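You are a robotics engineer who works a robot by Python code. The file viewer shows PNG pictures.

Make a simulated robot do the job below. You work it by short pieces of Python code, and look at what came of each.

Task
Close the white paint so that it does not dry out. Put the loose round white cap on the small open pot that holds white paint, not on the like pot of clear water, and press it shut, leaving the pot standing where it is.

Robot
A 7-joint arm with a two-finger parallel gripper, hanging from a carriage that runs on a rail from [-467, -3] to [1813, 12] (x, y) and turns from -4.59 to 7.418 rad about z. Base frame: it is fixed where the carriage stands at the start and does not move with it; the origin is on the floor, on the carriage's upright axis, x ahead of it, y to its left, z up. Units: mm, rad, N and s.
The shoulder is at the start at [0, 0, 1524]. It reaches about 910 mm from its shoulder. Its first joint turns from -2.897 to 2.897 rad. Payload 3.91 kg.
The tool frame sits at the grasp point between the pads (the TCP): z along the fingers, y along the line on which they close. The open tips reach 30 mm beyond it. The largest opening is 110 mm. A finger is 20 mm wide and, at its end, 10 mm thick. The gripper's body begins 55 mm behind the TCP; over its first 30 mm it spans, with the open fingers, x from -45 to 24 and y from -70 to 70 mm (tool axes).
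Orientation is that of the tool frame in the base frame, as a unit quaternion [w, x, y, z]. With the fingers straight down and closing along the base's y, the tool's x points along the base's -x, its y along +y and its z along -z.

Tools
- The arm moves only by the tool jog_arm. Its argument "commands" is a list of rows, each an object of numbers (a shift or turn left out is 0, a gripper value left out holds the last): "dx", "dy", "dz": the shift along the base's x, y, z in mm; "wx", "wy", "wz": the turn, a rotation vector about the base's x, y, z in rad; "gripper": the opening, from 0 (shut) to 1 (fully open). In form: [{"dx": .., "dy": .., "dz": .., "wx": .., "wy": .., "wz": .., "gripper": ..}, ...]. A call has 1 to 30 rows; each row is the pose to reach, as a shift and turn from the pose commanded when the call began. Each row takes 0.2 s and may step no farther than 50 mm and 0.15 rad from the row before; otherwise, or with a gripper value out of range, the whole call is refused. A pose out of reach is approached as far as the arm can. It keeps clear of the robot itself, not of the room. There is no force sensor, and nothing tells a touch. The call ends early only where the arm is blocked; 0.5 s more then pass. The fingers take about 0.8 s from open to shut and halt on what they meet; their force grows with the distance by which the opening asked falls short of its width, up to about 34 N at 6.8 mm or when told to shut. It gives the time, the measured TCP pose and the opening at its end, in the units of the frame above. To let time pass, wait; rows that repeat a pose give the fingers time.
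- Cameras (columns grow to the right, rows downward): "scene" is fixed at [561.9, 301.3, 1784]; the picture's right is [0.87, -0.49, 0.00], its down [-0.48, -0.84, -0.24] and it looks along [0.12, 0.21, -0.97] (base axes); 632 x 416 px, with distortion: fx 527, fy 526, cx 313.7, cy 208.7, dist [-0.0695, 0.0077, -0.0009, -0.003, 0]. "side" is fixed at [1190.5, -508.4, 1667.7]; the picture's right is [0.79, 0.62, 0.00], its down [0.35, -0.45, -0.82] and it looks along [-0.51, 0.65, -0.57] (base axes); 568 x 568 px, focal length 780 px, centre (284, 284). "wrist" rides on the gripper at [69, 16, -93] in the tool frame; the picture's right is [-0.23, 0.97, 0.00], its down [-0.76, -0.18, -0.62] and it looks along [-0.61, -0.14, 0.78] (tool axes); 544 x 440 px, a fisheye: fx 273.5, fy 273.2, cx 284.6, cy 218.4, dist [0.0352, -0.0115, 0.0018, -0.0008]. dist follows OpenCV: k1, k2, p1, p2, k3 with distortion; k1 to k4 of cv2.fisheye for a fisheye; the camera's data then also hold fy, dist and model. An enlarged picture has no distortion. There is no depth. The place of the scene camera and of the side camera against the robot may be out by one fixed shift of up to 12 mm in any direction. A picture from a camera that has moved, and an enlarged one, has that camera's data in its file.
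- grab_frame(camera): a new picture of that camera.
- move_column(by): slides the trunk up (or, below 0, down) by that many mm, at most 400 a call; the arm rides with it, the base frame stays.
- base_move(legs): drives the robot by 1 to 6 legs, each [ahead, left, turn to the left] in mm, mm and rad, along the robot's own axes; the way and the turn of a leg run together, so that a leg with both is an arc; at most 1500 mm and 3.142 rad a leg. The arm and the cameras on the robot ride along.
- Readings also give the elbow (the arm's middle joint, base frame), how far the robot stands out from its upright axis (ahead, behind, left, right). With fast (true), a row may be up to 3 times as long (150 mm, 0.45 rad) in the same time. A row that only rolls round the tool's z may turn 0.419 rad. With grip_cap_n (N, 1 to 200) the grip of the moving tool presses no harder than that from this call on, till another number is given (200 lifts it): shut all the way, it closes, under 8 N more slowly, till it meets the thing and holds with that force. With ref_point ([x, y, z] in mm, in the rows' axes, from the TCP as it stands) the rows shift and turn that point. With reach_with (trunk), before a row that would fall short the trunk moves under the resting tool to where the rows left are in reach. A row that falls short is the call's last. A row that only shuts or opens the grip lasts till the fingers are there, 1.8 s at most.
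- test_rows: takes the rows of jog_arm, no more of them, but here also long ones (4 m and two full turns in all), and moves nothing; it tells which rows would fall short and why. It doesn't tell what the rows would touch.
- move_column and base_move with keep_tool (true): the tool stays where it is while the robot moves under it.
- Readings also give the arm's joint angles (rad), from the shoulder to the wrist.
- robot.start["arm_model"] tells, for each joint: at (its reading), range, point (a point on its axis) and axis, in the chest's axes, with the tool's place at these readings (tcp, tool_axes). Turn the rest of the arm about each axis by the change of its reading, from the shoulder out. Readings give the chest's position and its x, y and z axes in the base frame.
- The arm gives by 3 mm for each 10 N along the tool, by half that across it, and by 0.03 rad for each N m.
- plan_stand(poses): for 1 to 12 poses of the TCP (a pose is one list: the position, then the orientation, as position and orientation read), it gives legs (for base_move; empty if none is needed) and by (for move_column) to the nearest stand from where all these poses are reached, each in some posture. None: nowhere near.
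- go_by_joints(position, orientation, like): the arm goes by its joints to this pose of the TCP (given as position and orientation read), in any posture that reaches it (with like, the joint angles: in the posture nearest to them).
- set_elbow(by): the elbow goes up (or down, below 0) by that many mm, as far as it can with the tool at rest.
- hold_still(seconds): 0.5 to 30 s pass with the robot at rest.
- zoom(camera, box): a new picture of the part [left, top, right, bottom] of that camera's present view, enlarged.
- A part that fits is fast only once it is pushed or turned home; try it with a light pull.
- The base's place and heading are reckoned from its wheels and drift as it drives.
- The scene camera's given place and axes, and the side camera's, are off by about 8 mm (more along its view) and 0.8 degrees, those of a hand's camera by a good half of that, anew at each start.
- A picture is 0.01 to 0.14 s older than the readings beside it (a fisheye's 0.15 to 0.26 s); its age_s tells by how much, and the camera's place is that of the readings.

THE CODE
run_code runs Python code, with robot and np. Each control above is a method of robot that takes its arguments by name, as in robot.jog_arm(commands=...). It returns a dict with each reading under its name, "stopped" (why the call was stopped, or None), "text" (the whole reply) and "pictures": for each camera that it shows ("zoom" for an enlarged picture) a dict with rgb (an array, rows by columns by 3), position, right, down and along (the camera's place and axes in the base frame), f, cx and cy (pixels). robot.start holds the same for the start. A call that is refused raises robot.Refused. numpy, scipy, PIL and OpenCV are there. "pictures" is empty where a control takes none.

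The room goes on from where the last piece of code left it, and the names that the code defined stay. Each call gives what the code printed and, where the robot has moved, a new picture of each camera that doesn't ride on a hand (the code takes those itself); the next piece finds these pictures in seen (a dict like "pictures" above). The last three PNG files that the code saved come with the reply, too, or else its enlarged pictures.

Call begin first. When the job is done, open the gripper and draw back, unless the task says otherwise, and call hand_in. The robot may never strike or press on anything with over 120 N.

Request:
begin()

```text
The code runs in /workdir/runs/start0.
time: 0.0
position: [513.3, -107.5, 1013.0]
orientation: [0.0, -0.001, 1.0, 0.0]
gripper_width: 110.0
joint angles: [0.093, 0.422, 0.169, 1.271, -0.07, -1.688, -0.255]
elbow: [178.2, -24.1, 1214.0]
trunk travel left (down, up): [-526.0, 54.0]
robot x, y, heading: [-0.3, -3.6, -0.0]
stands out: [561.0, 94.0, 119.0, 178.0]
chest position: [0.2, -0.0, 1523.3]
chest axes: [[1.0, 0.0, 0.0], [0.0, 1.0, 0.0], [0.0, 0.0, 1.0]]
at 0 s; pictures: scene, side
```

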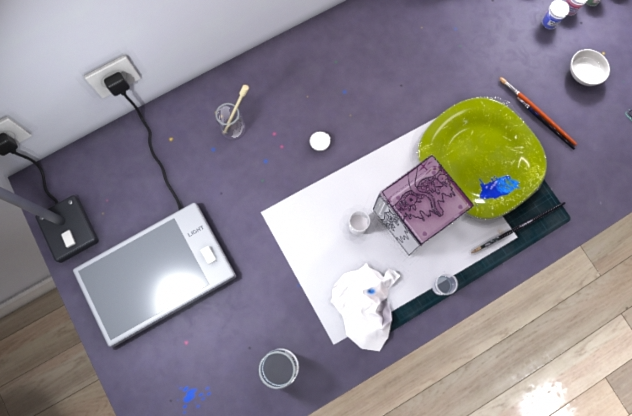

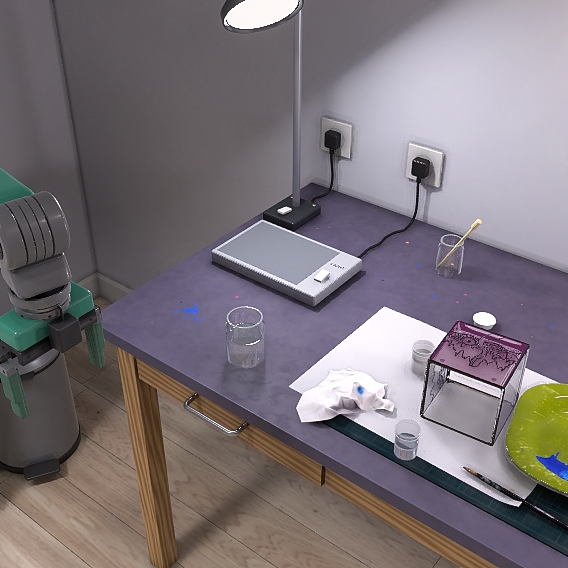

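```python
from PIL import Image
import cv2, json
print({k:v for k,v in robot.start.items() if k not in ('pictures',)})
for k,v in robot.start['pictures'].items():
    print(k,{a:b for a,b in v.items() if a!='rgb'})
z1=robot.zoom(camera='scene',box=[290,110,480,310])
z2=robot.zoom(camera='side',box=[370,290,540,470])
w=robot.grab_frame(camera='wrist')
Image.fromarray(z1['pictures']['zoom']['rgb']).save('z1.png')
Image.fromarray(z2['pictures']['zoom']['rgb']).save('z2.png')
Image.fromarray(w['pictures']['wrist']['rgb']).save('w.png')
print({a:b for a,b in z1['pictures']['zoom'].items() if a!='rgb'})
print({a:b for a,b in w['pictures']['wrist'].items() if a!='rgb'})
```

```text
{'stopped': None, 'text': 'time: 0.0\nposition: [513.3, -107.5, 1013.0]\norientation: [0.0, -0.001, 1.0, 0.0]\ngripper_width: 110.0\njoint angles: [0.093, 0.422, 0.169, 1.271, -0.07, -1.688, -0.255]\nelbow: [178.2, -24.1, 1214.0]\ntrunk travel left (down, up): [-526.0, 54.0]\nrobot x, y, heading: [-0.3, -3.6, -0.0]\nstands out: [561.0, 94.0, 119.0, 178.0]\nchest position: [0.2, -0.0, 1523.3]\nchest axes: [[1.0, 0.0, 0.0], [0.0, 1.0, 0.0], [0.0, 0.0, 1.0]]', 'time': 0.0, 'position': [513.3, -107.5, 1013.0], 'orientation': [0.0, -0.001, 1.0, 0.0], 'gripper_width': 110.0, 'joint angles': [0.093, 0.422, 0.169, 1.271, -0.07, -1.688, -0.255], 'elbow': [178.2, -24.1, 1214.0], 'trunk travel left (down, up)': [-526.0, 54.0], 'robot x, y, heading': [-0.3, -3.6, -0.0], 'stands out': [561.0, 94.0, 119.0, 178.0], 'chest position': [0.2, -0.0, 1523.3], 'chest axes': [[1.0, 0.0, 0.0], [0.0, 1.0, 0.0], [0.0, 0.0, 1.0]], 'arm_model': {'at': [0.09233, 0.42202, 0.16912, 1.2713, -0.06946, -1.68773, -0.25517], 'range': [[-2.86234, 2.86234], [-1.15192, 2.16421], [-2.56563, 2.56563], [0.03491, 2.56563], [-2.86234, 2.86234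], [-2.00713, 2.00713], [-3.00197, 3.00197]], 'point': [[0.0, 0.0, 102.8], [0.0, 0.0, 0.0], [43.5, -4.0, -97.3], [178.1, -22.8, -309.2], [288.9, -49.0, -333.5], [514.0, -107.6, -306.2], [514.0, -107.6, -376.2]], 'axis': [[0.0, 0.0, -1.0], [-0.0922, -0.9957, 0.0], [0.4079, -0.0378, -0.9122], [-0.2437, -0.9674, -0.0689], [0.9611, -0.2504, 0.1167], [-0.2521, -0.9677, 0.0], [0.0, 0.0, -1.0]], 'slides': [False, False, False, False, False, False, False], 'tcp': [514.0, -107.6, -511.2], 'tool_axes': [[-1.0, -0.0003, 0.0], [-0.0003, 1.0, 0.0], [0.0, 0.0, -1.0]]}}
scene {'position': array([ 561.9,  301.3, 1784. ]), 'right': array([ 0.871 , -0.4913,  0.    ]), 'down': array([-0.4766, -0.8448, -0.2435]), 'along': array([ 0.1196,  0.212 , -0.9699]), 'f': 527.0, 'cx': 313.7, 'cy': 208.7, 'fy': 526.0, 'dist': array([-0.0695,  0.0077, -0.0009, -0.003 ,  0.    ]), 'model': 'radial', 'age_s': 0.092}
wrist {'position': array([ 445.8,  -90.2, 1106.7]), 'right': array([0.2274, 0.9738, 0.    ]), 'down': array([ 0.7616, -0.1779,  0.6231]), 'along': array([ 0.6069, -0.1417, -0.7821]), 'f': 273.5, 'cx': 284.6, 'cy': 218.4, 'fy': 273.2, 'dist': array([ 0.0352, -0.0115,  0.0018, -0.0008]), 'model': 'fisheye', 'age_s': 0.237}
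side {'position': array([1190.5, -508.4, 1667.7]), 'right': array([0.7862, 0.618 , 0.    ]), 'down': array([ 0.3502, -0.4455, -0.8239]), 'along': array([-0.5092,  0.6477, -0.5667]), 'f': 780.3, 'cx': 284.0, 'cy': 284.0, 'age_s': 0.065}
{'position': array([ 561.9,  301.3, 1784. ]), 'right': array([ 0.871 , -0.4913,  0.    ]), 'down': array([-0.4766, -0.8448, -0.2435]), 'along': array([ 0.1196,  0.212 , -0.9699]), 'f': 1078.5, 'cx': 167.7, 'cy': 204.4, 'age_s': 0.092}
{'position': array([ 445.8,  -90.2, 1106.7]), 'right': array([0.2274, 0.9738, 0.    ]), 'down': array([ 0.7616, -0.1779,  0.6231]), 'along': array([ 0.6069, -0.1417, -0.7821]), 'f': 273.5, 'cx': 284.6, 'cy': 218.4, 'fy': 273.2, 'dist': array([ 0.0352, -0.0115,  0.0018, -0.0008]), 'model': 'fisheye', 'age_s': 0.237}
at 0 s; pictures: z1.png, z2.png, w.png
```

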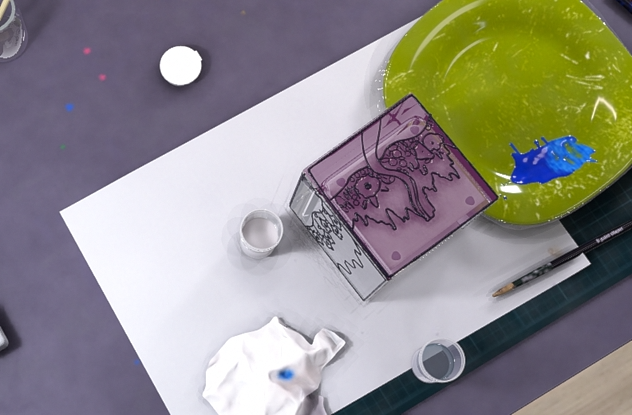

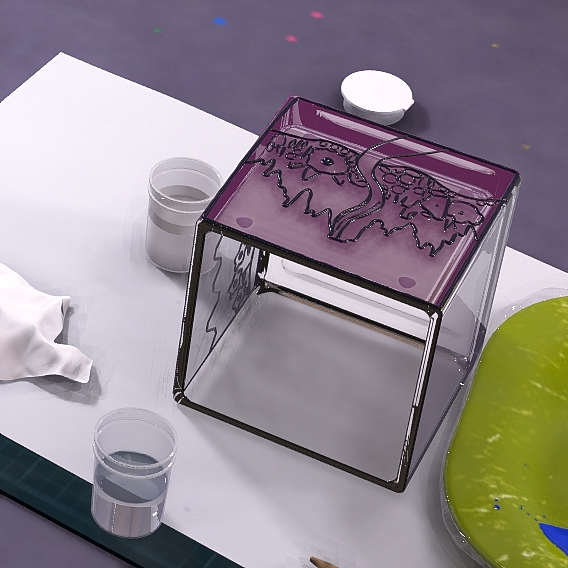

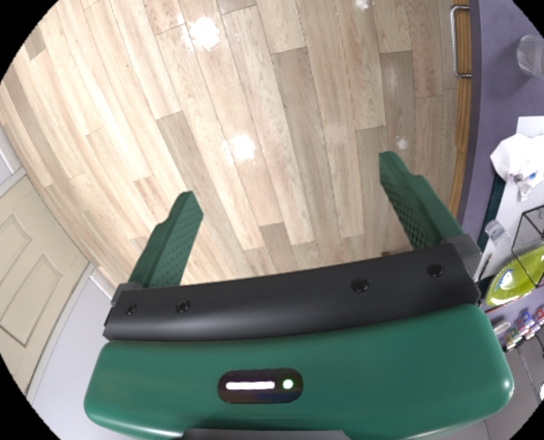

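```python
from scipy.spatial.transform import Rotation as R
def ray(c,u,v):
    if c.get('model')=='fisheye':
        K=np.array([[c['f'],0,c['cx']],[0,c['fy'],c['cy']],[0,0,1.]])
        p=cv2.fisheye.undistortPoints(np.array([[[u,v]]],float),K,np.array(c['dist'],float))[0,0]
    elif c.get('model')=='radial':
        K=np.array([[c['f'],0,c['cx']],[0,c['fy'],c['cy']],[0,0,1.]])
        p=cv2.undistortPoints(np.array([[[u,v]]],float),K,np.array(c['dist'],float))[0,0]
    else:
        p=[(u-c['cx'])/c['f'],(v-c['cy'])/c['f']]
    d=p[0]*np.array(c['right'])+p[1]*np.array(c['down'])+np.array(c['along'])
    return np.array(c['position'],float),d/np.linalg.norm(d)
def proj(c,P):
    P=np.atleast_2d(np.array(P,float))-c['position']
    X=np.stack([P@c['right'],P@c['down'],P@c['along']],1)
    if c.get('model')=='fisheye':
        K=np.array([[c['f'],0,c['cx']],[0,c['fy'],c['cy']],[0,0,1.]])
        return cv2.fisheye.projectPoints(X[None],np.zeros(3),np.zeros(3),K,np.array(c['dist'],float))[0][0]
    if c.get('model')=='radial':
        K=np.array([[c['f'],0,c['cx']],[0,c['fy'],c['cy']],[0,0,1.]])
        return cv2.projectPoints(X,np.zeros(3),np.zeros(3),K,np.array(c['dist'],float))[0][:,0]
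    return np.stack([c['cx']+c['f']*X[:,0]/X[:,2],c['cy']+c['f']*X[:,1]/X[:,2]],1)
def tri(rays):
    A=np.zeros((3,3));b=np.zeros(3)
    for o,d in rays:
        M=np.eye(3)-np.outer(d,d);A+=M;b+=M@o
    p=np.linalg.solve(A,b)
    return p.round(1),[round(float(np.linalg.norm(np.cross(p-o,d))),1) for o,d in rays]
def onz(c,u,v,z):
    o,d=ray(c,u,v);return o+d*(z-o[2])/d[2]
A=z1['pictures']['zoom'];B=z2['pictures']['zoom']
for n,a,b in [('cap',(180,65),(376,91)),('paintrim',(261,229),(186,180)),('waterrim',(440,361),(135,438)),('paper corner',(60,212),(61,52)),
  ('cube top BL',(303,171),(293,96)),('cube top FL',(390,281),(201,221)),('cube top FR',(497,200),(441,311)),('cube top BR',(412,94),(520,175)),('cube bot FL',(365,301),(177,399)),('dot',(87,51),(317,15))]:
    print(n,tri([ray(A,*a),ray(B,*b)]))
def Z(cam,box,name):
    z=robot.zoom(camera=cam,box=box)['pictures']['zoom'];Image.fromarray(z['rgb']).save(name);return z
c1=Z('side',[460,296,510,346],'z1.png')
c2=Z('side',[395,325,455,385],'z2.png')
c3=Z('scene',[290,120,350,160],'z3.png')
```

```text
cap (array([765.1, 636.3, 788.8]), [0.5, 0.5])
paintrim (array([741.4, 447.8, 830.1]), [0.6, 0.6])
waterrim (array([818.1, 267.5, 826.8]), [1.4, 1.4])
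paper corner (array([592.3, 564.9, 780.5]), [0.2, 0.2])
cube top BL (array([786.3, 463.9, 898. ]), [0.2, 0.2])
cube top FL (array([799.4, 346.5, 898.7]), [0.5, 0.5])
cube top FR (array([917.1, 361.3, 895.8]), [0.0, 0.0])
cube top BR (array([905.1, 476.9, 896.9]), [0.1, 0.1])
cube bot FL (array([800. , 347.6, 780.2]), [1.3, 1.3])
dot (array([694.6, 699.2, 777.7]), [1.5, 1.5])
at 0 s; pictures: z1.png, z2.png, z3.png
```

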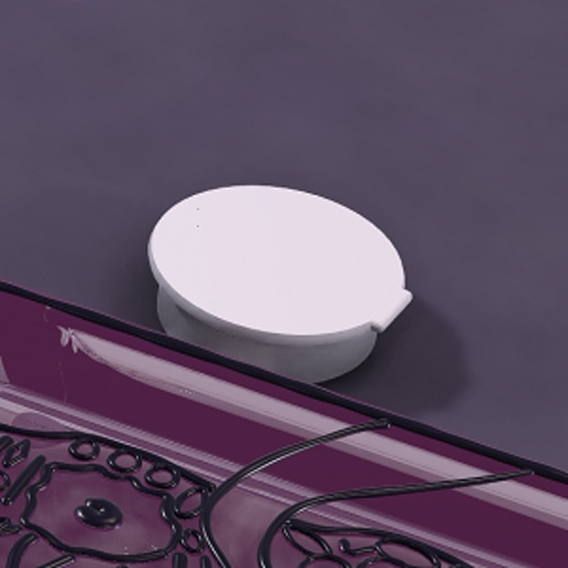

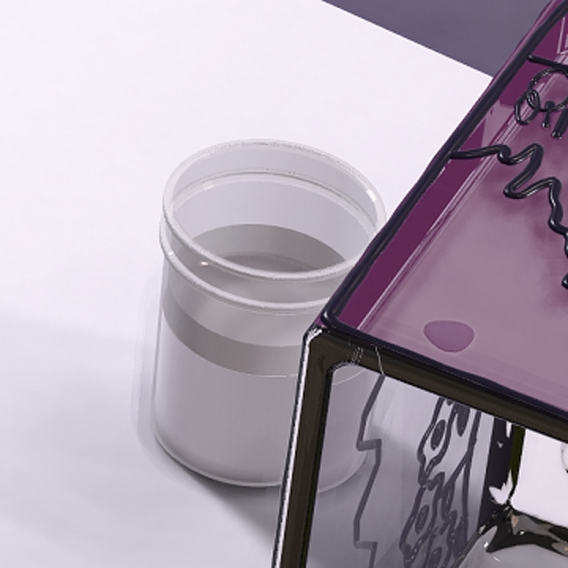

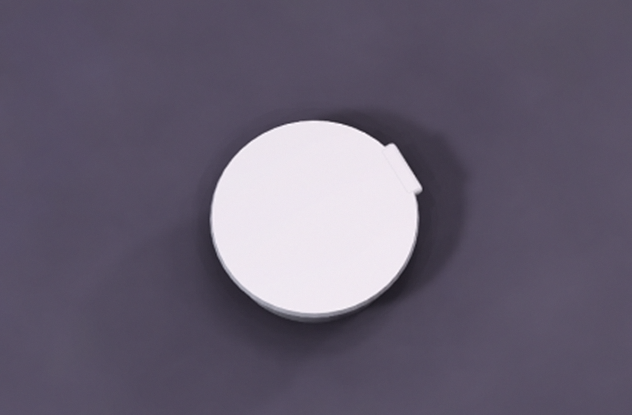

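```python
q0=[0,0,1,0]
poses=[[765,636,808]+q0,[765,636,960]+q0,[741,448,850]+q0,[741,448,980]+q0,[765,680,900]+q0]
r=robot.plan_stand(poses=poses);print(r['text'])
S=robot.start['pictures']
print('lamp base',tri([ray(S['scene'],55,218),ray(S['side'],297,207)]))
print('table front', onz(S['scene'],310,414,779),onz(S['scene'],630,213,779))
print('stick top',tri([ray(S['scene'],246,87),ray(S['side'],479,221)]))
```

```text
legs: None
by: None
lamp base (array([237.5, 748.9, 797.4]), [2.0, 2.0])
table front [491.77041651 189.71012762 779.        ] [1239.09128956  198.15333535  779.        ]
stick top (array([676. , 751.5, 914.4]), [2.0, 2.0])
at 0 s; pictures: scene, side
```

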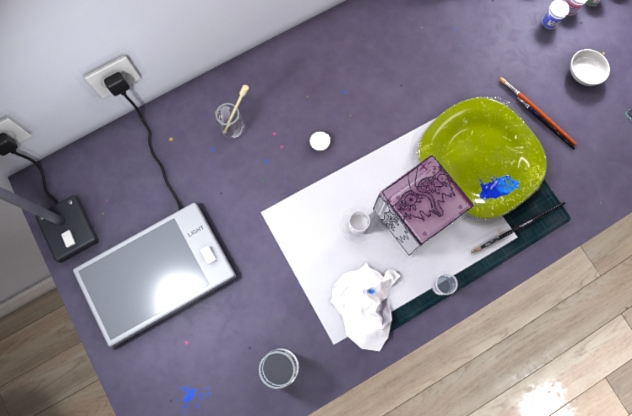

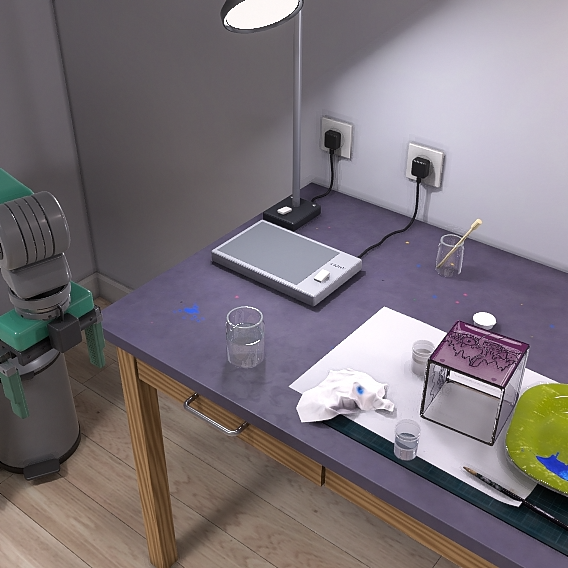

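```python
for ps in ([[765,636,808]],[[765,636,808],[765,636,950]],[[765,636,808],[765,636,950],[741,448,850],[741,448,980]],[[741,448,850],[741,448,980]],[[765,680,900]]):
    r=robot.plan_stand(poses=[p+q0 for p in ps]);print(ps,r['text'].replace('\n',' | '))
```

```text
[[765, 636, 808]] legs: [[670.5, 4.5, 0.0]] | by: -500.0
[[765, 636, 808], [765, 636, 950]] legs: [[743.5, 4.9, 0.0]] | by: -400.0
[[765, 636, 808], [765, 636, 950], [741, 448, 850], [741, 448, 980]] legs: [[670.5, 4.5, 0.0]] | by: -400.0
[[741, 448, 850], [741, 448, 980]] legs: [[443.5, 3.0, 0.0]] | by: -300.0
[[765, 680, 900]] legs: None | by: None
at 0 s; pictures: scene, side
```

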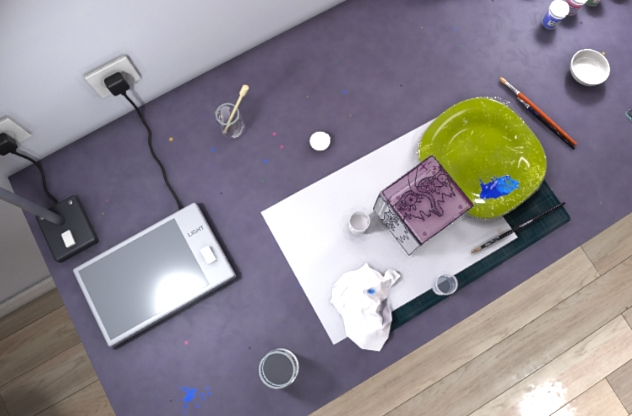

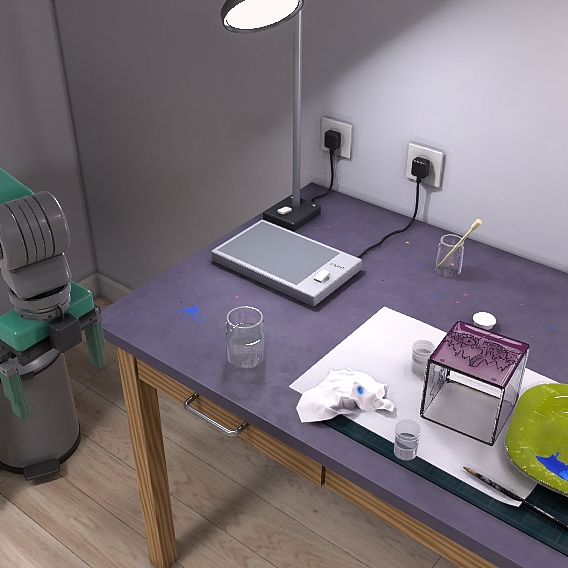

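```python
from scipy.optimize import least_squares
am=robot.start['arm_model']
AT=np.array(am['at']);PT=np.array(am['point']);AX=np.array(am['axis']);RG=np.array(am['range'])
def fk(q):
    Rm=np.eye(3);t=np.zeros(3);pts=[]
    for i in range(7):
        pts.append(Rm@PT[i]+t)
        Ri=R.from_rotvec(AX[i]/np.linalg.norm(AX[i])*(q[i]-AT[i])).as_matrix()
        ti=PT[i]-Ri@PT[i]
        t=Rm@ti+t;Rm=Rm@Ri
    return Rm@np.array(am['tcp'])+t, Rm@np.array(am['tool_axes']).T, np.array(pts)
for j4 in [0.035,0.2,0.4,0.6,0.8,1.0,1.27,1.6,2.0]:
    q=AT.copy();q[3]=j4
    print(j4,np.linalg.norm(fk(q)[2][5]).round(1))
def ik(p,Rt,chest,head,q_init):
    Rh=R.from_rotvec([0,0,head]).as_matrix()
    def f(q):
        t,Rm,_=fk(q)
        return np.r_[Rh@t+chest-p,300*R.from_matrix(Rh@Rm@Rt.T).as_rotvec(),2*q[2]]
    s=least_squares(f,q_init,bounds=(RG[:,0],RG[:,1]))
    return s.x.round(2),np.abs(s.fun[:6]).max().round(1),(Rh@fk(s.x)[2][3]+chest).round()
Rt=np.diag([-1.,1,-1])
for zs in [1124,1180,1230,1280,1350]:
    for p in [[765,636,808],[765,636,900],[741,448,850],[741,448,960]]:
        print(zs,p,ik(np.array(p),Rt,np.array([730,5,zs]),1.57,AT))
```

```text
0.035 701.2
0.2 704.0
0.4 701.0
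0.6 690.9
0.8 674.0
1.0 650.3
1.27 608.1
1.6 541.6
2.0 441.5
1124 [765, 636, 808] (array([ 0.05,  0.87,  0.  ,  1.06,  0.  , -1.94,  1.52]), np.float64(0.0), array([746., 301., 925.]))
1124 [765, 636, 900] (array([-0.28,  1.09,  0.68,  1.12, -0.67, -2.01,  1.17]), np.float64(0.0), array([661., 328., 986.]))
1124 [741, 448, 850] (array([-0.91,  0.95,  1.31,  1.97, -1.05, -2.01,  0.71]), np.float64(0.0), array([519., 215., 926.]))
1124 [741, 448, 960] (array([-0.87,  1.25,  1.22,  1.99, -1.4 , -2.01,  0.55]), np.float64(0.0), array([ 492.,  252., 1025.]))
1180 [765, 636, 808] (array([ 0.05,  0.83,  0.  ,  0.97,  0.  , -1.81,  1.52]), np.float64(0.0), array([746., 293., 969.]))
1180 [765, 636, 900] (array([-0.01,  0.92,  0.13,  1.1 , -0.12, -2.01,  1.45]), np.float64(0.0), array([731., 310., 993.]))
1180 [741, 448, 850] (array([-0.92,  0.77,  1.31,  1.93, -0.84, -2.01,  0.85]), np.float64(0.0), array([548., 188., 932.]))
1180 [741, 448, 960] (array([-0.89,  1.11,  1.27,  1.99, -1.23, -2.01,  0.61]), np.float64(0.0), array([ 502.,  236., 1031.]))
1230 [765, 636, 808] (array([ 0.05,  0.82,  0.  ,  0.85,  0.  , -1.67,  1.52]), np.float64(0.0), array([ 746.,  290., 1015.]))
1230 [765, 636, 900] (array([ 0.05,  0.86,  0.  ,  1.04,  0.  , -1.91,  1.52]), np.float64(0.0), array([ 746.,  299., 1027.]))
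1230 [741, 448, 850] (array([-0.91,  0.57,  1.22,  1.87, -0.59, -2.01,  1.03]), np.float64(0.0), array([592., 158., 938.]))
1230 [741, 448, 960] (array([-0.91,  0.97,  1.31,  1.98, -1.07, -2.01,  0.7 ]), np.float64(0.0), array([ 517.,  217., 1036.]))
1280 [765, 636, 808] (array([ 0.05,  0.84,  0.  ,  0.67,  0.  , -1.51,  1.52]), np.float64(0.0), array([ 746.,  295., 1072.]))
1280 [765, 636, 900] (array([ 0.05,  0.83,  0.  ,  0.96,  0.  , -1.79,  1.52]), np.float64(0.0), array([ 746.,  292., 1067.]))
1280 [741, 448, 850] (array([-0.32,  0.24,  0.4 ,  1.79, -0.1 , -2.01,  1.45]), np.float64(0.2), array([707., 122., 943.]))
1280 [741, 448, 960] (array([-0.92,  0.81,  1.31,  1.94, -0.88, -2.01,  0.82]), np.float64(0.0), array([ 542.,  193., 1041.]))
1350 [765, 636, 808] (array([ 0.05,  0.97,  0.01,  0.21, -0.01, -1.17,  1.51]), np.float64(7.9), array([ 747.,  320., 1181.]))
1350 [765, 636, 900] (array([ 0.05,  0.83,  0.  ,  0.76,  0.  , -1.59,  1.52]), np.float64(0.0), array([ 746.,  292., 1137.]))
1350 [741, 448, 850] (array([ 0.02,  0.18,  0.  ,  1.64,  0.  , -1.82,  1.55]), np.float64(0.0), array([ 732.,  105., 1007.]))
1350 [741, 448, 960] (array([-0.89,  0.52,  1.18,  1.85, -0.53, -2.01,  1.08]), np.float64(0.0), array([ 605.,  151., 1049.]))
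at 0 s; pictures: none, as the robot has not moved
```

```python
def show(r): print(r['text'] if r.get('stopped') else ' | '.join(r['text'].split('\n')[:8])); 
r=robot.base_move(legs=[[700,4.6,0]]);show(r)
r=robot.jog_arm(commands=[{'dz':20},{'dz':40}]);show(r)
w=robot.grab_frame(camera='wrist');Image.fromarray(w['pictures']['wrist']['rgb']).save('w.png')
```

```text
time: 3.9 | position: [1214.7, -97.1, 1012.6] | orientation: [0.0, -0.005, 1.0, 0.001] | gripper_width: 110.0 | joint angles: [0.093, 0.422, 0.169, 1.271, -0.07, -1.688, -0.255] | elbow: [875.0, -17.7, 1216.4] | trunk travel left (down, up): [-526.0, 54.0] | robot x, y, heading: [696.2, 5.8, 0.009]
time: 4.7 | position: [1214.5, -97.8, 1053.1] | orientation: [0.001, -0.005, 1.0, 0.001] | gripper_width: 110.0 | joint angles: [0.091, 0.429, 0.166, 1.377, -0.07, -1.799, -0.258] | elbow: [880.9, -16.8, 1216.6] | joints allow a turn about the tool's z of: [3.84, -2.967] | trunk travel left (down, up): [-526.0, 54.0]
at 5 s; pictures: scene, side, w.png
```

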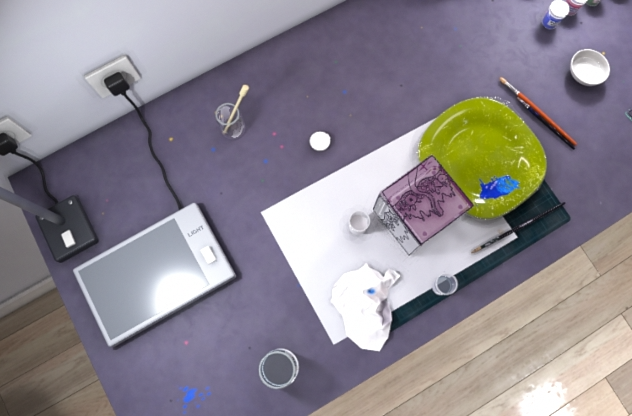

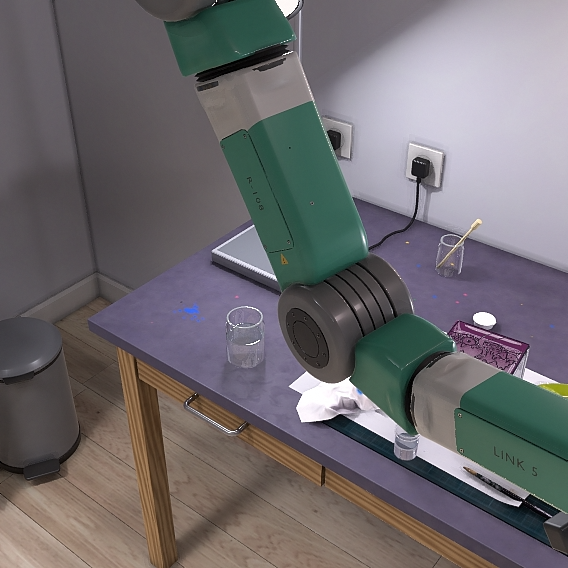

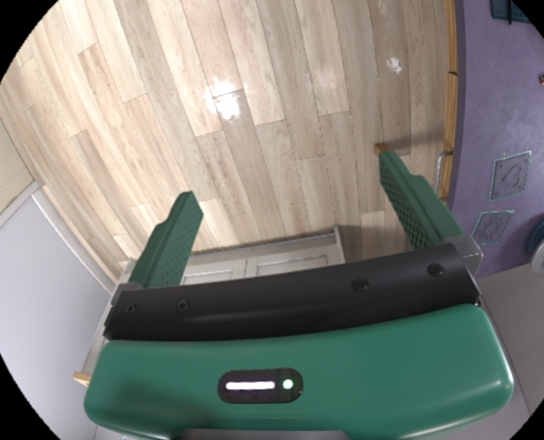

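```python
r=robot.base_move(legs=[[0,0,1.6]]);show(r)
def Rof(r):
    w,x,y,z=r['orientation'];return R.from_quat([x,y,z,w])
def yawR(a): return R.from_rotvec([0,0,a])*R.from_matrix(np.diag([-1.,1,-1]))
LAST=r
def state():
    global LAST
    LAST=robot.grab_frame(camera='wrist');return LAST
print(state().keys())
Image.fromarray(LAST['pictures']['wrist']['rgb']).save('w.png')
```

```text
time: 8.9 | position: [804.7, 520.0, 1052.8] | orientation: [0.0, 0.709, -0.705, 0.0] | gripper_width: 110.0 | joint angles: [0.091, 0.431, 0.166, 1.375, -0.072, -1.799, -0.258] | elbow: [720.6, 185.6, 1212.9] | trunk travel left (down, up): [-526.0, 54.0] | robot x, y, heading: [700.5, 4.2, 1.573]
dict_keys(['stopped', 'text', 'taken', 'pictures'])
at 9 s; pictures: scene, side, w.png
```

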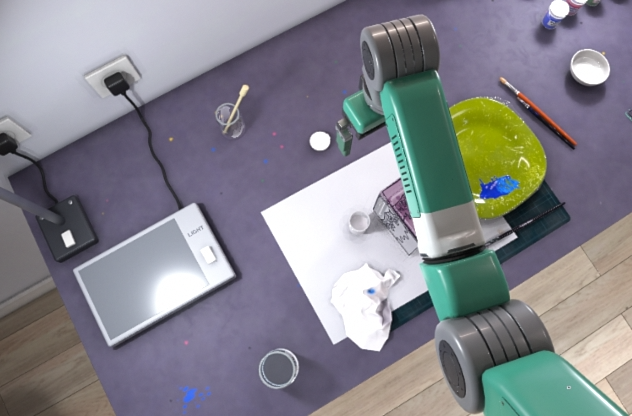

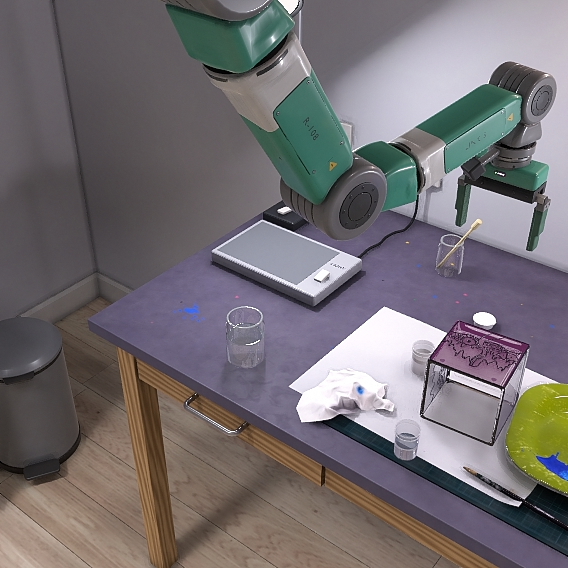

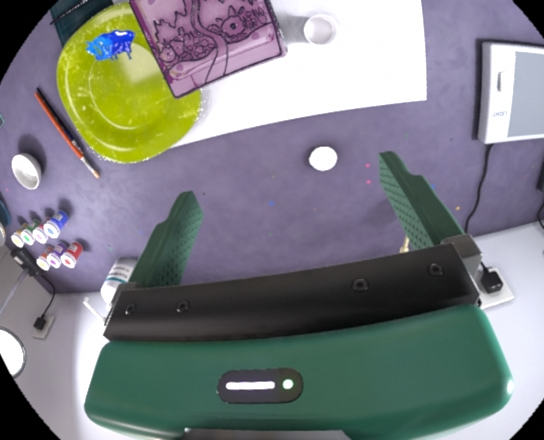

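```python
CUR=r
def goto(p,Rg=None,grip=None,step=20,astep=0.12,hold=0,**kw):
    global CUR
    p0=np.array(CUR['position']);R0=Rof(CUR)
    d=np.array(p,float)-p0
    w=np.zeros(3) if Rg is None else (Rg*R0.inv()).as_rotvec()
    n=int(max(1,np.ceil(np.linalg.norm(d)/step),np.ceil(np.linalg.norm(w)/astep)))
    assert n+hold<=30,n
    rows=[]
    for i in list(range(1,n+1))+[n]*hold:
        s=i/n
        row=dict(dx=d[0]*s,dy=d[1]*s,dz=d[2]*s,wx=w[0]*s,wy=w[1]*s,wz=w[2]*s)
        row={k:float(v) for k,v in row.items()}
        if grip is not None: row['gripper']=grip
        rows.append(row)
    CUR=robot.jog_arm(commands=rows,**kw);show(CUR);return CUR
goto([765,540,1000],yawR(0))
CUR=robot.move_column(by=-100,keep_tool=True);show(CUR)
W=[]
def snap(name='w.png',scale=2):
    c=robot.grab_frame(camera='wrist')['pictures']['wrist']
    c['tcp']=np.array(CUR['position']);c['R']=Rof(CUR)
    W.append(c)
    Image.fromarray(c['rgb']).resize((544*scale,440*scale),Image.LANCZOS).save(name);print('snap',len(W)-1);return c
snap()
```

```text
time: 12.1 | position: [764.7, 539.0, 1000.6] | orientation: [-0.001, 0.002, 1.0, -0.001] | gripper_width: 110.0 | joint angles: [-0.136, 0.492, 0.426, 1.164, -0.197, -1.62, 1.326] | elbow: [684.8, 203.1, 1227.4] | joints allow a turn about the tool's z of: [1.92, -4.538] | trunk travel left (down, up): [-526.0, 54.0]
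time: 14.3 | position: [766.1, 539.2, 1001.6] | orientation: [0.001, 0.001, 1.0, -0.001] | gripper_width: 110.0 | joint angles: [-0.157, 0.522, 0.419, 1.412, -0.216, -1.892, 1.297] | elbow: [683.7, 212.8, 1134.7] | trunk travel left (down, up): [-426.0, 154.0] | robot x, y, heading: [700.5, 4.2, 1.573]
snap 0
at 14 s; pictures: scene, side, w.png
```

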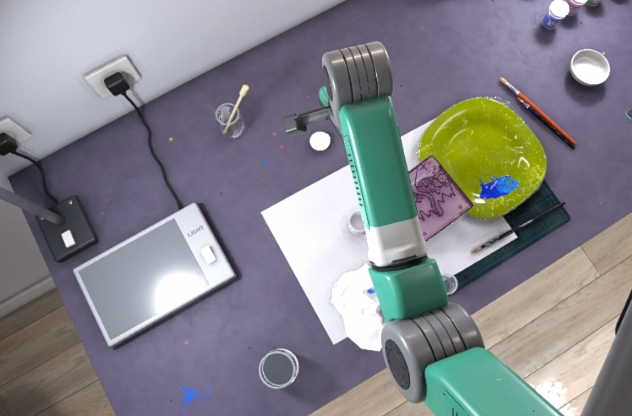

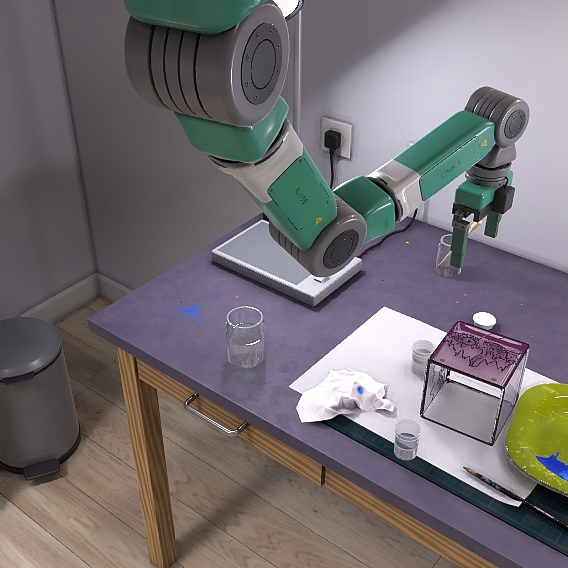

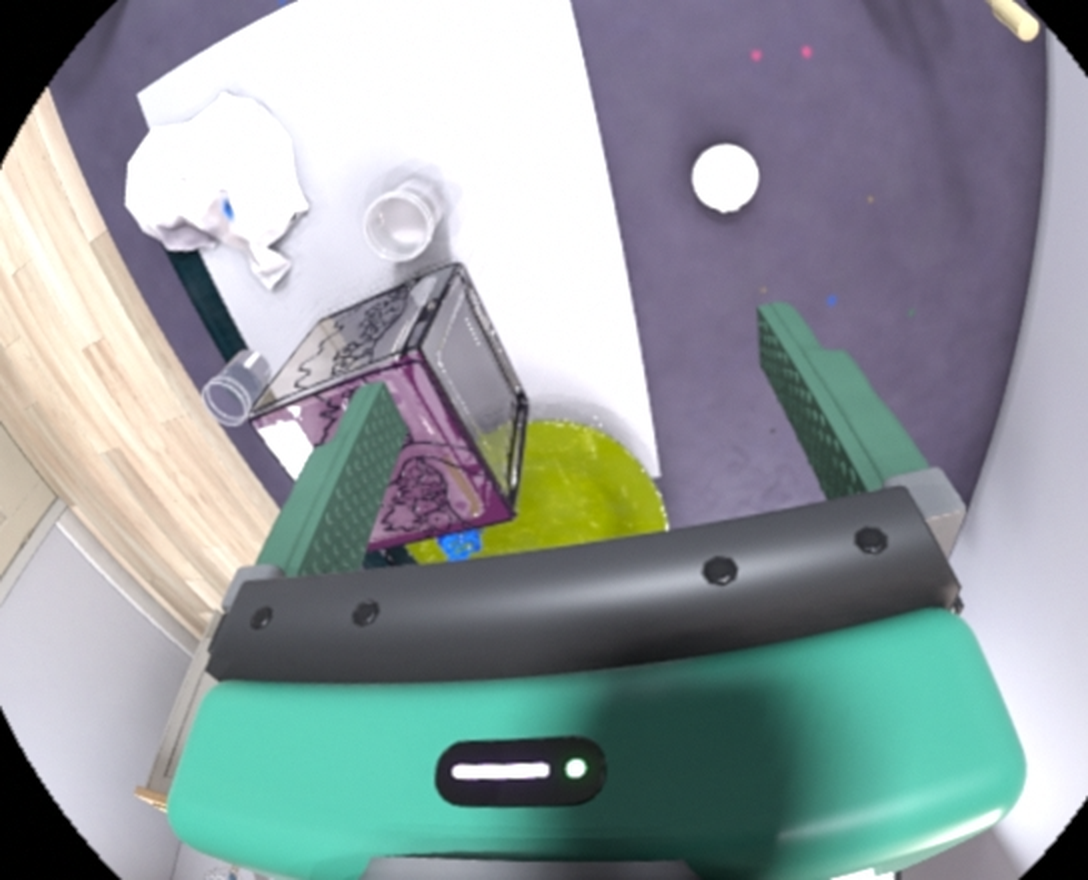

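```python
goto([760,560,960],yawR(0))
CUR=robot.move_column(by=-110,keep_tool=True);show(CUR)
snap('a.png')
goto([760,560,960],yawR(0.9));snap('b.png')
goto([750,560,960],yawR(1.8));snap('c.png')
```

```text
time: 15.3 | position: [757.9, 559.8, 958.9] | orientation: [0.001, 0.001, 1.0, -0.002] | gripper_width: 110.0 | joint angles: [-0.143, 0.567, 0.417, 1.215, -0.223, -1.74, 1.326] | elbow: [677.7, 223.7, 1140.3] | joints allow a turn about the tool's z of: [1.92, -4.712] | trunk travel left (down, up): [-426.0, 154.0]
time: 17.6 | position: [759.1, 561.4, 957.9] | orientation: [0.001, 0.001, 1.0, -0.001] | gripper_width: 110.0 | joint angles: [-0.159, 0.644, 0.412, 1.424, -0.269, -2.014, 1.283] | elbow: [675.2, 245.0, 1050.9] | trunk travel left (down, up): [-316.0, 264.0] | robot x, y, heading: [700.5, 4.2, 1.573]
snap 1
time: 19.6 | position: [759.3, 559.4, 960.4] | orientation: [-0.002, -0.439, 0.899, 0.001] | gripper_width: 110.0 | joint angles: [-0.201, 0.654, 0.482, 1.433, -0.312, -2.012, 0.339] | elbow: [668.0, 244.0, 1050.7] | joints allow a turn about the tool's z of: [2.967, -3.316] | trunk travel left (down, up): [-316.0, 264.0]
snap 2
time: 21.7 | position: [750.1, 560.2, 960.0] | orientation: [0.003, 0.783, -0.622, 0.0] | gripper_width: 110.0 | joint angles: [-0.222, 0.654, 0.49, 1.433, -0.318, -2.012, -0.541] | elbow: [662.9, 247.3, 1051.6] | joints allow a turn about the tool's z of: [4.014, -2.443] | trunk travel left (down, up): [-316.0, 264.0]
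snap 3
at 22 s; pictures: scene, side, a.png, b.png, c.png
```

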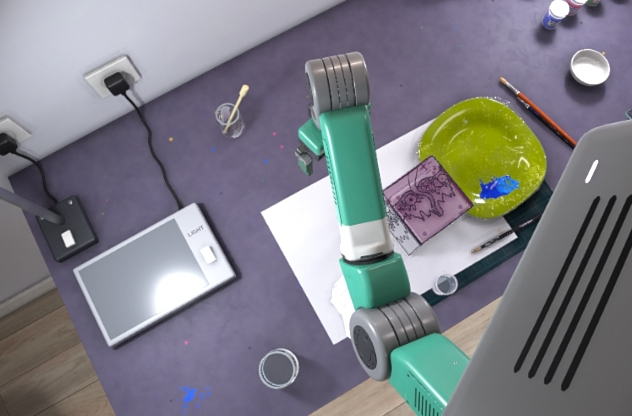

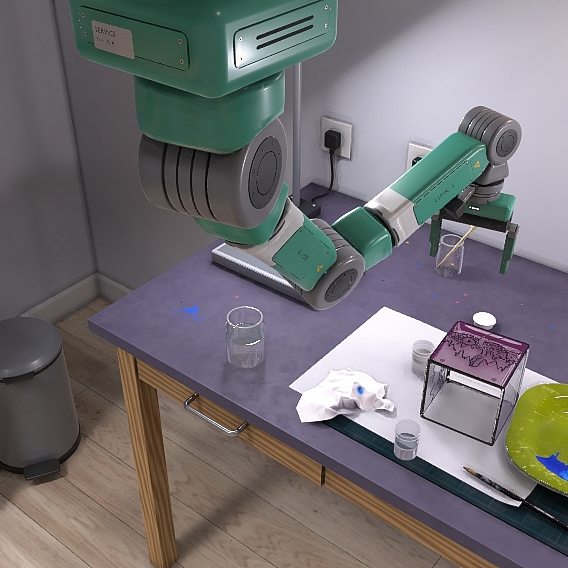

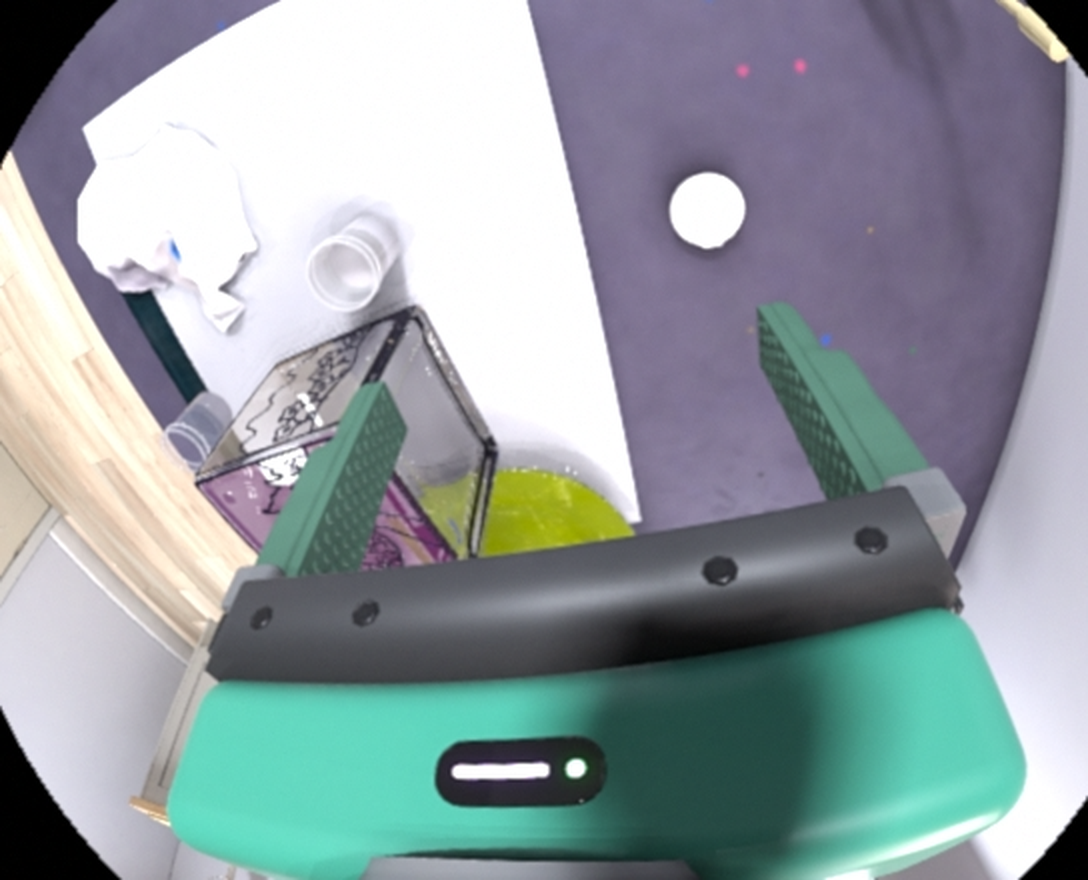

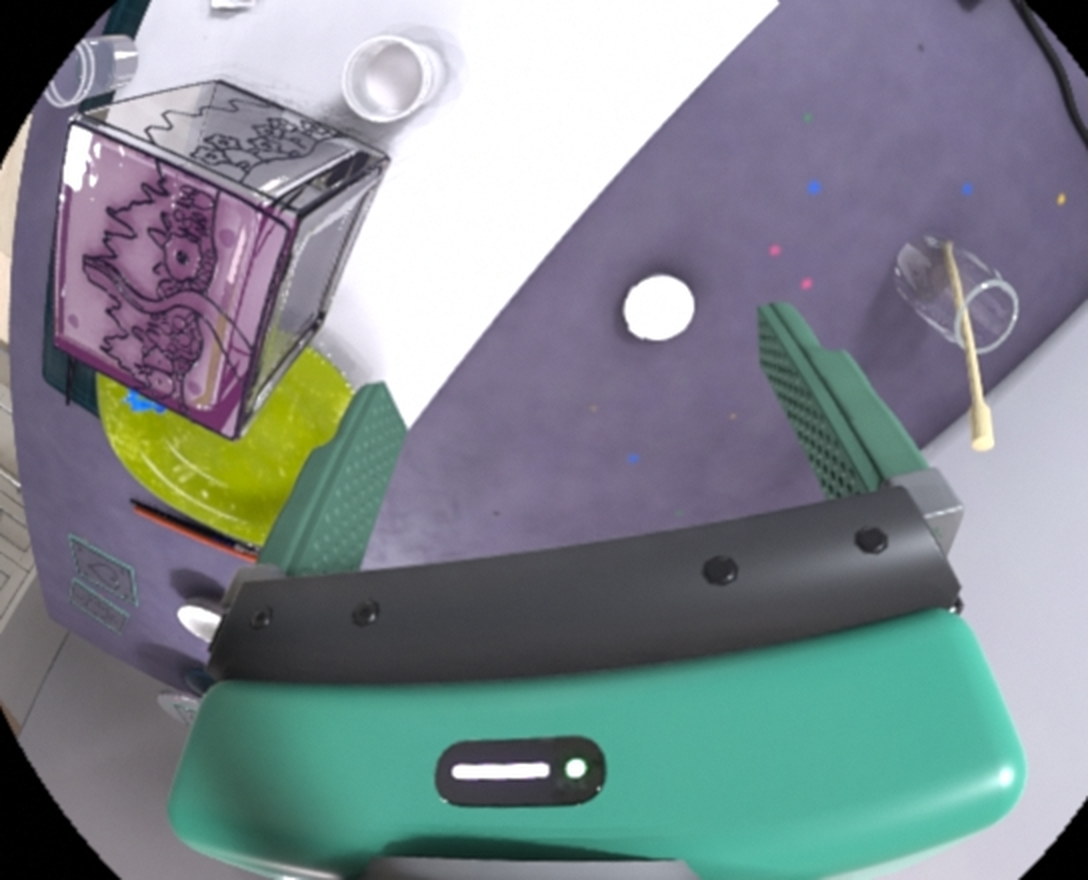

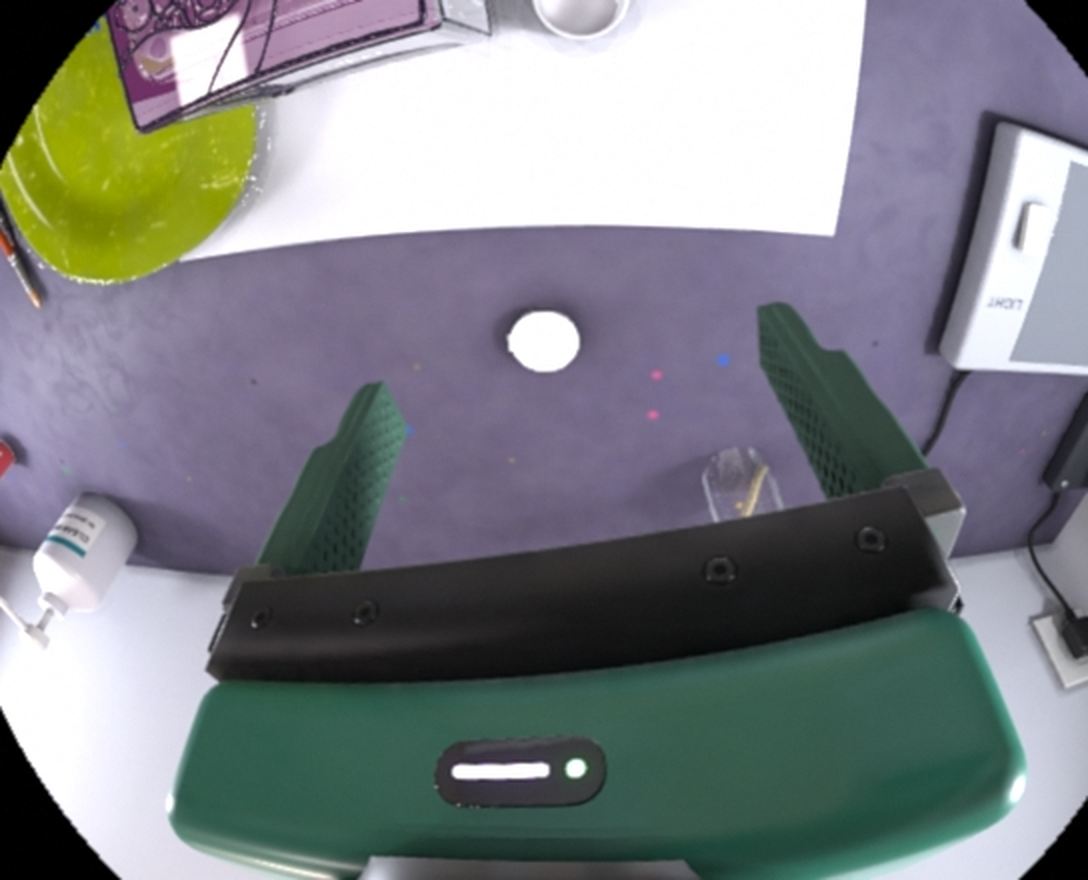

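```python
goto([750,560,960],yawR(-0.7))
snap('a.png')
goto([750,560,960],yawR(-1.5));snap('b.png')
goto([760,600,900],yawR(-1.0));snap('c.png')
```

```text
time: 26.3 | position: [750.0, 560.1, 959.9] | orientation: [-0.001, 0.345, 0.938, -0.004] | gripper_width: 110.0 | joint angles: [-0.499, 0.833, 1.0, 1.431, -0.709, -1.885, 1.716] | elbow: [591.7, 259.9, 1089.9] | joints allow a turn about the tool's z of: [1.396, -4.887] | trunk travel left (down, up): [-316.0, 264.0]
snap 4
time: 28.2 | position: [749.4, 560.4, 961.0] | orientation: [0.003, 0.683, 0.73, -0.001] | gripper_width: 110.0 | joint angles: [-0.557, 0.908, 1.134, 1.429, -0.836, -1.82, 2.454] | elbow: [572.3, 267.1, 1106.6] | joints allow a turn about the tool's z of: [0.698, -5.76] | trunk travel left (down, up): [-316.0, 264.0]
snap 5
time: 29.6 | position: [760.9, 599.8, 899.5] | orientation: [-0.001, 0.477, 0.879, 0.0] | gripper_width: 110.0 | joint angles: [-0.386, 0.89, 1.035, 1.117, -0.735, -1.651, 2.068] | elbow: [616.0, 283.9, 1103.5] | joints allow a turn about the tool's z of: [1.047, -5.585] | trunk travel left (down, up): [-316.0, 264.0]
snap 6
at 30 s; pictures: scene, side, a.png, b.png, c.png
```

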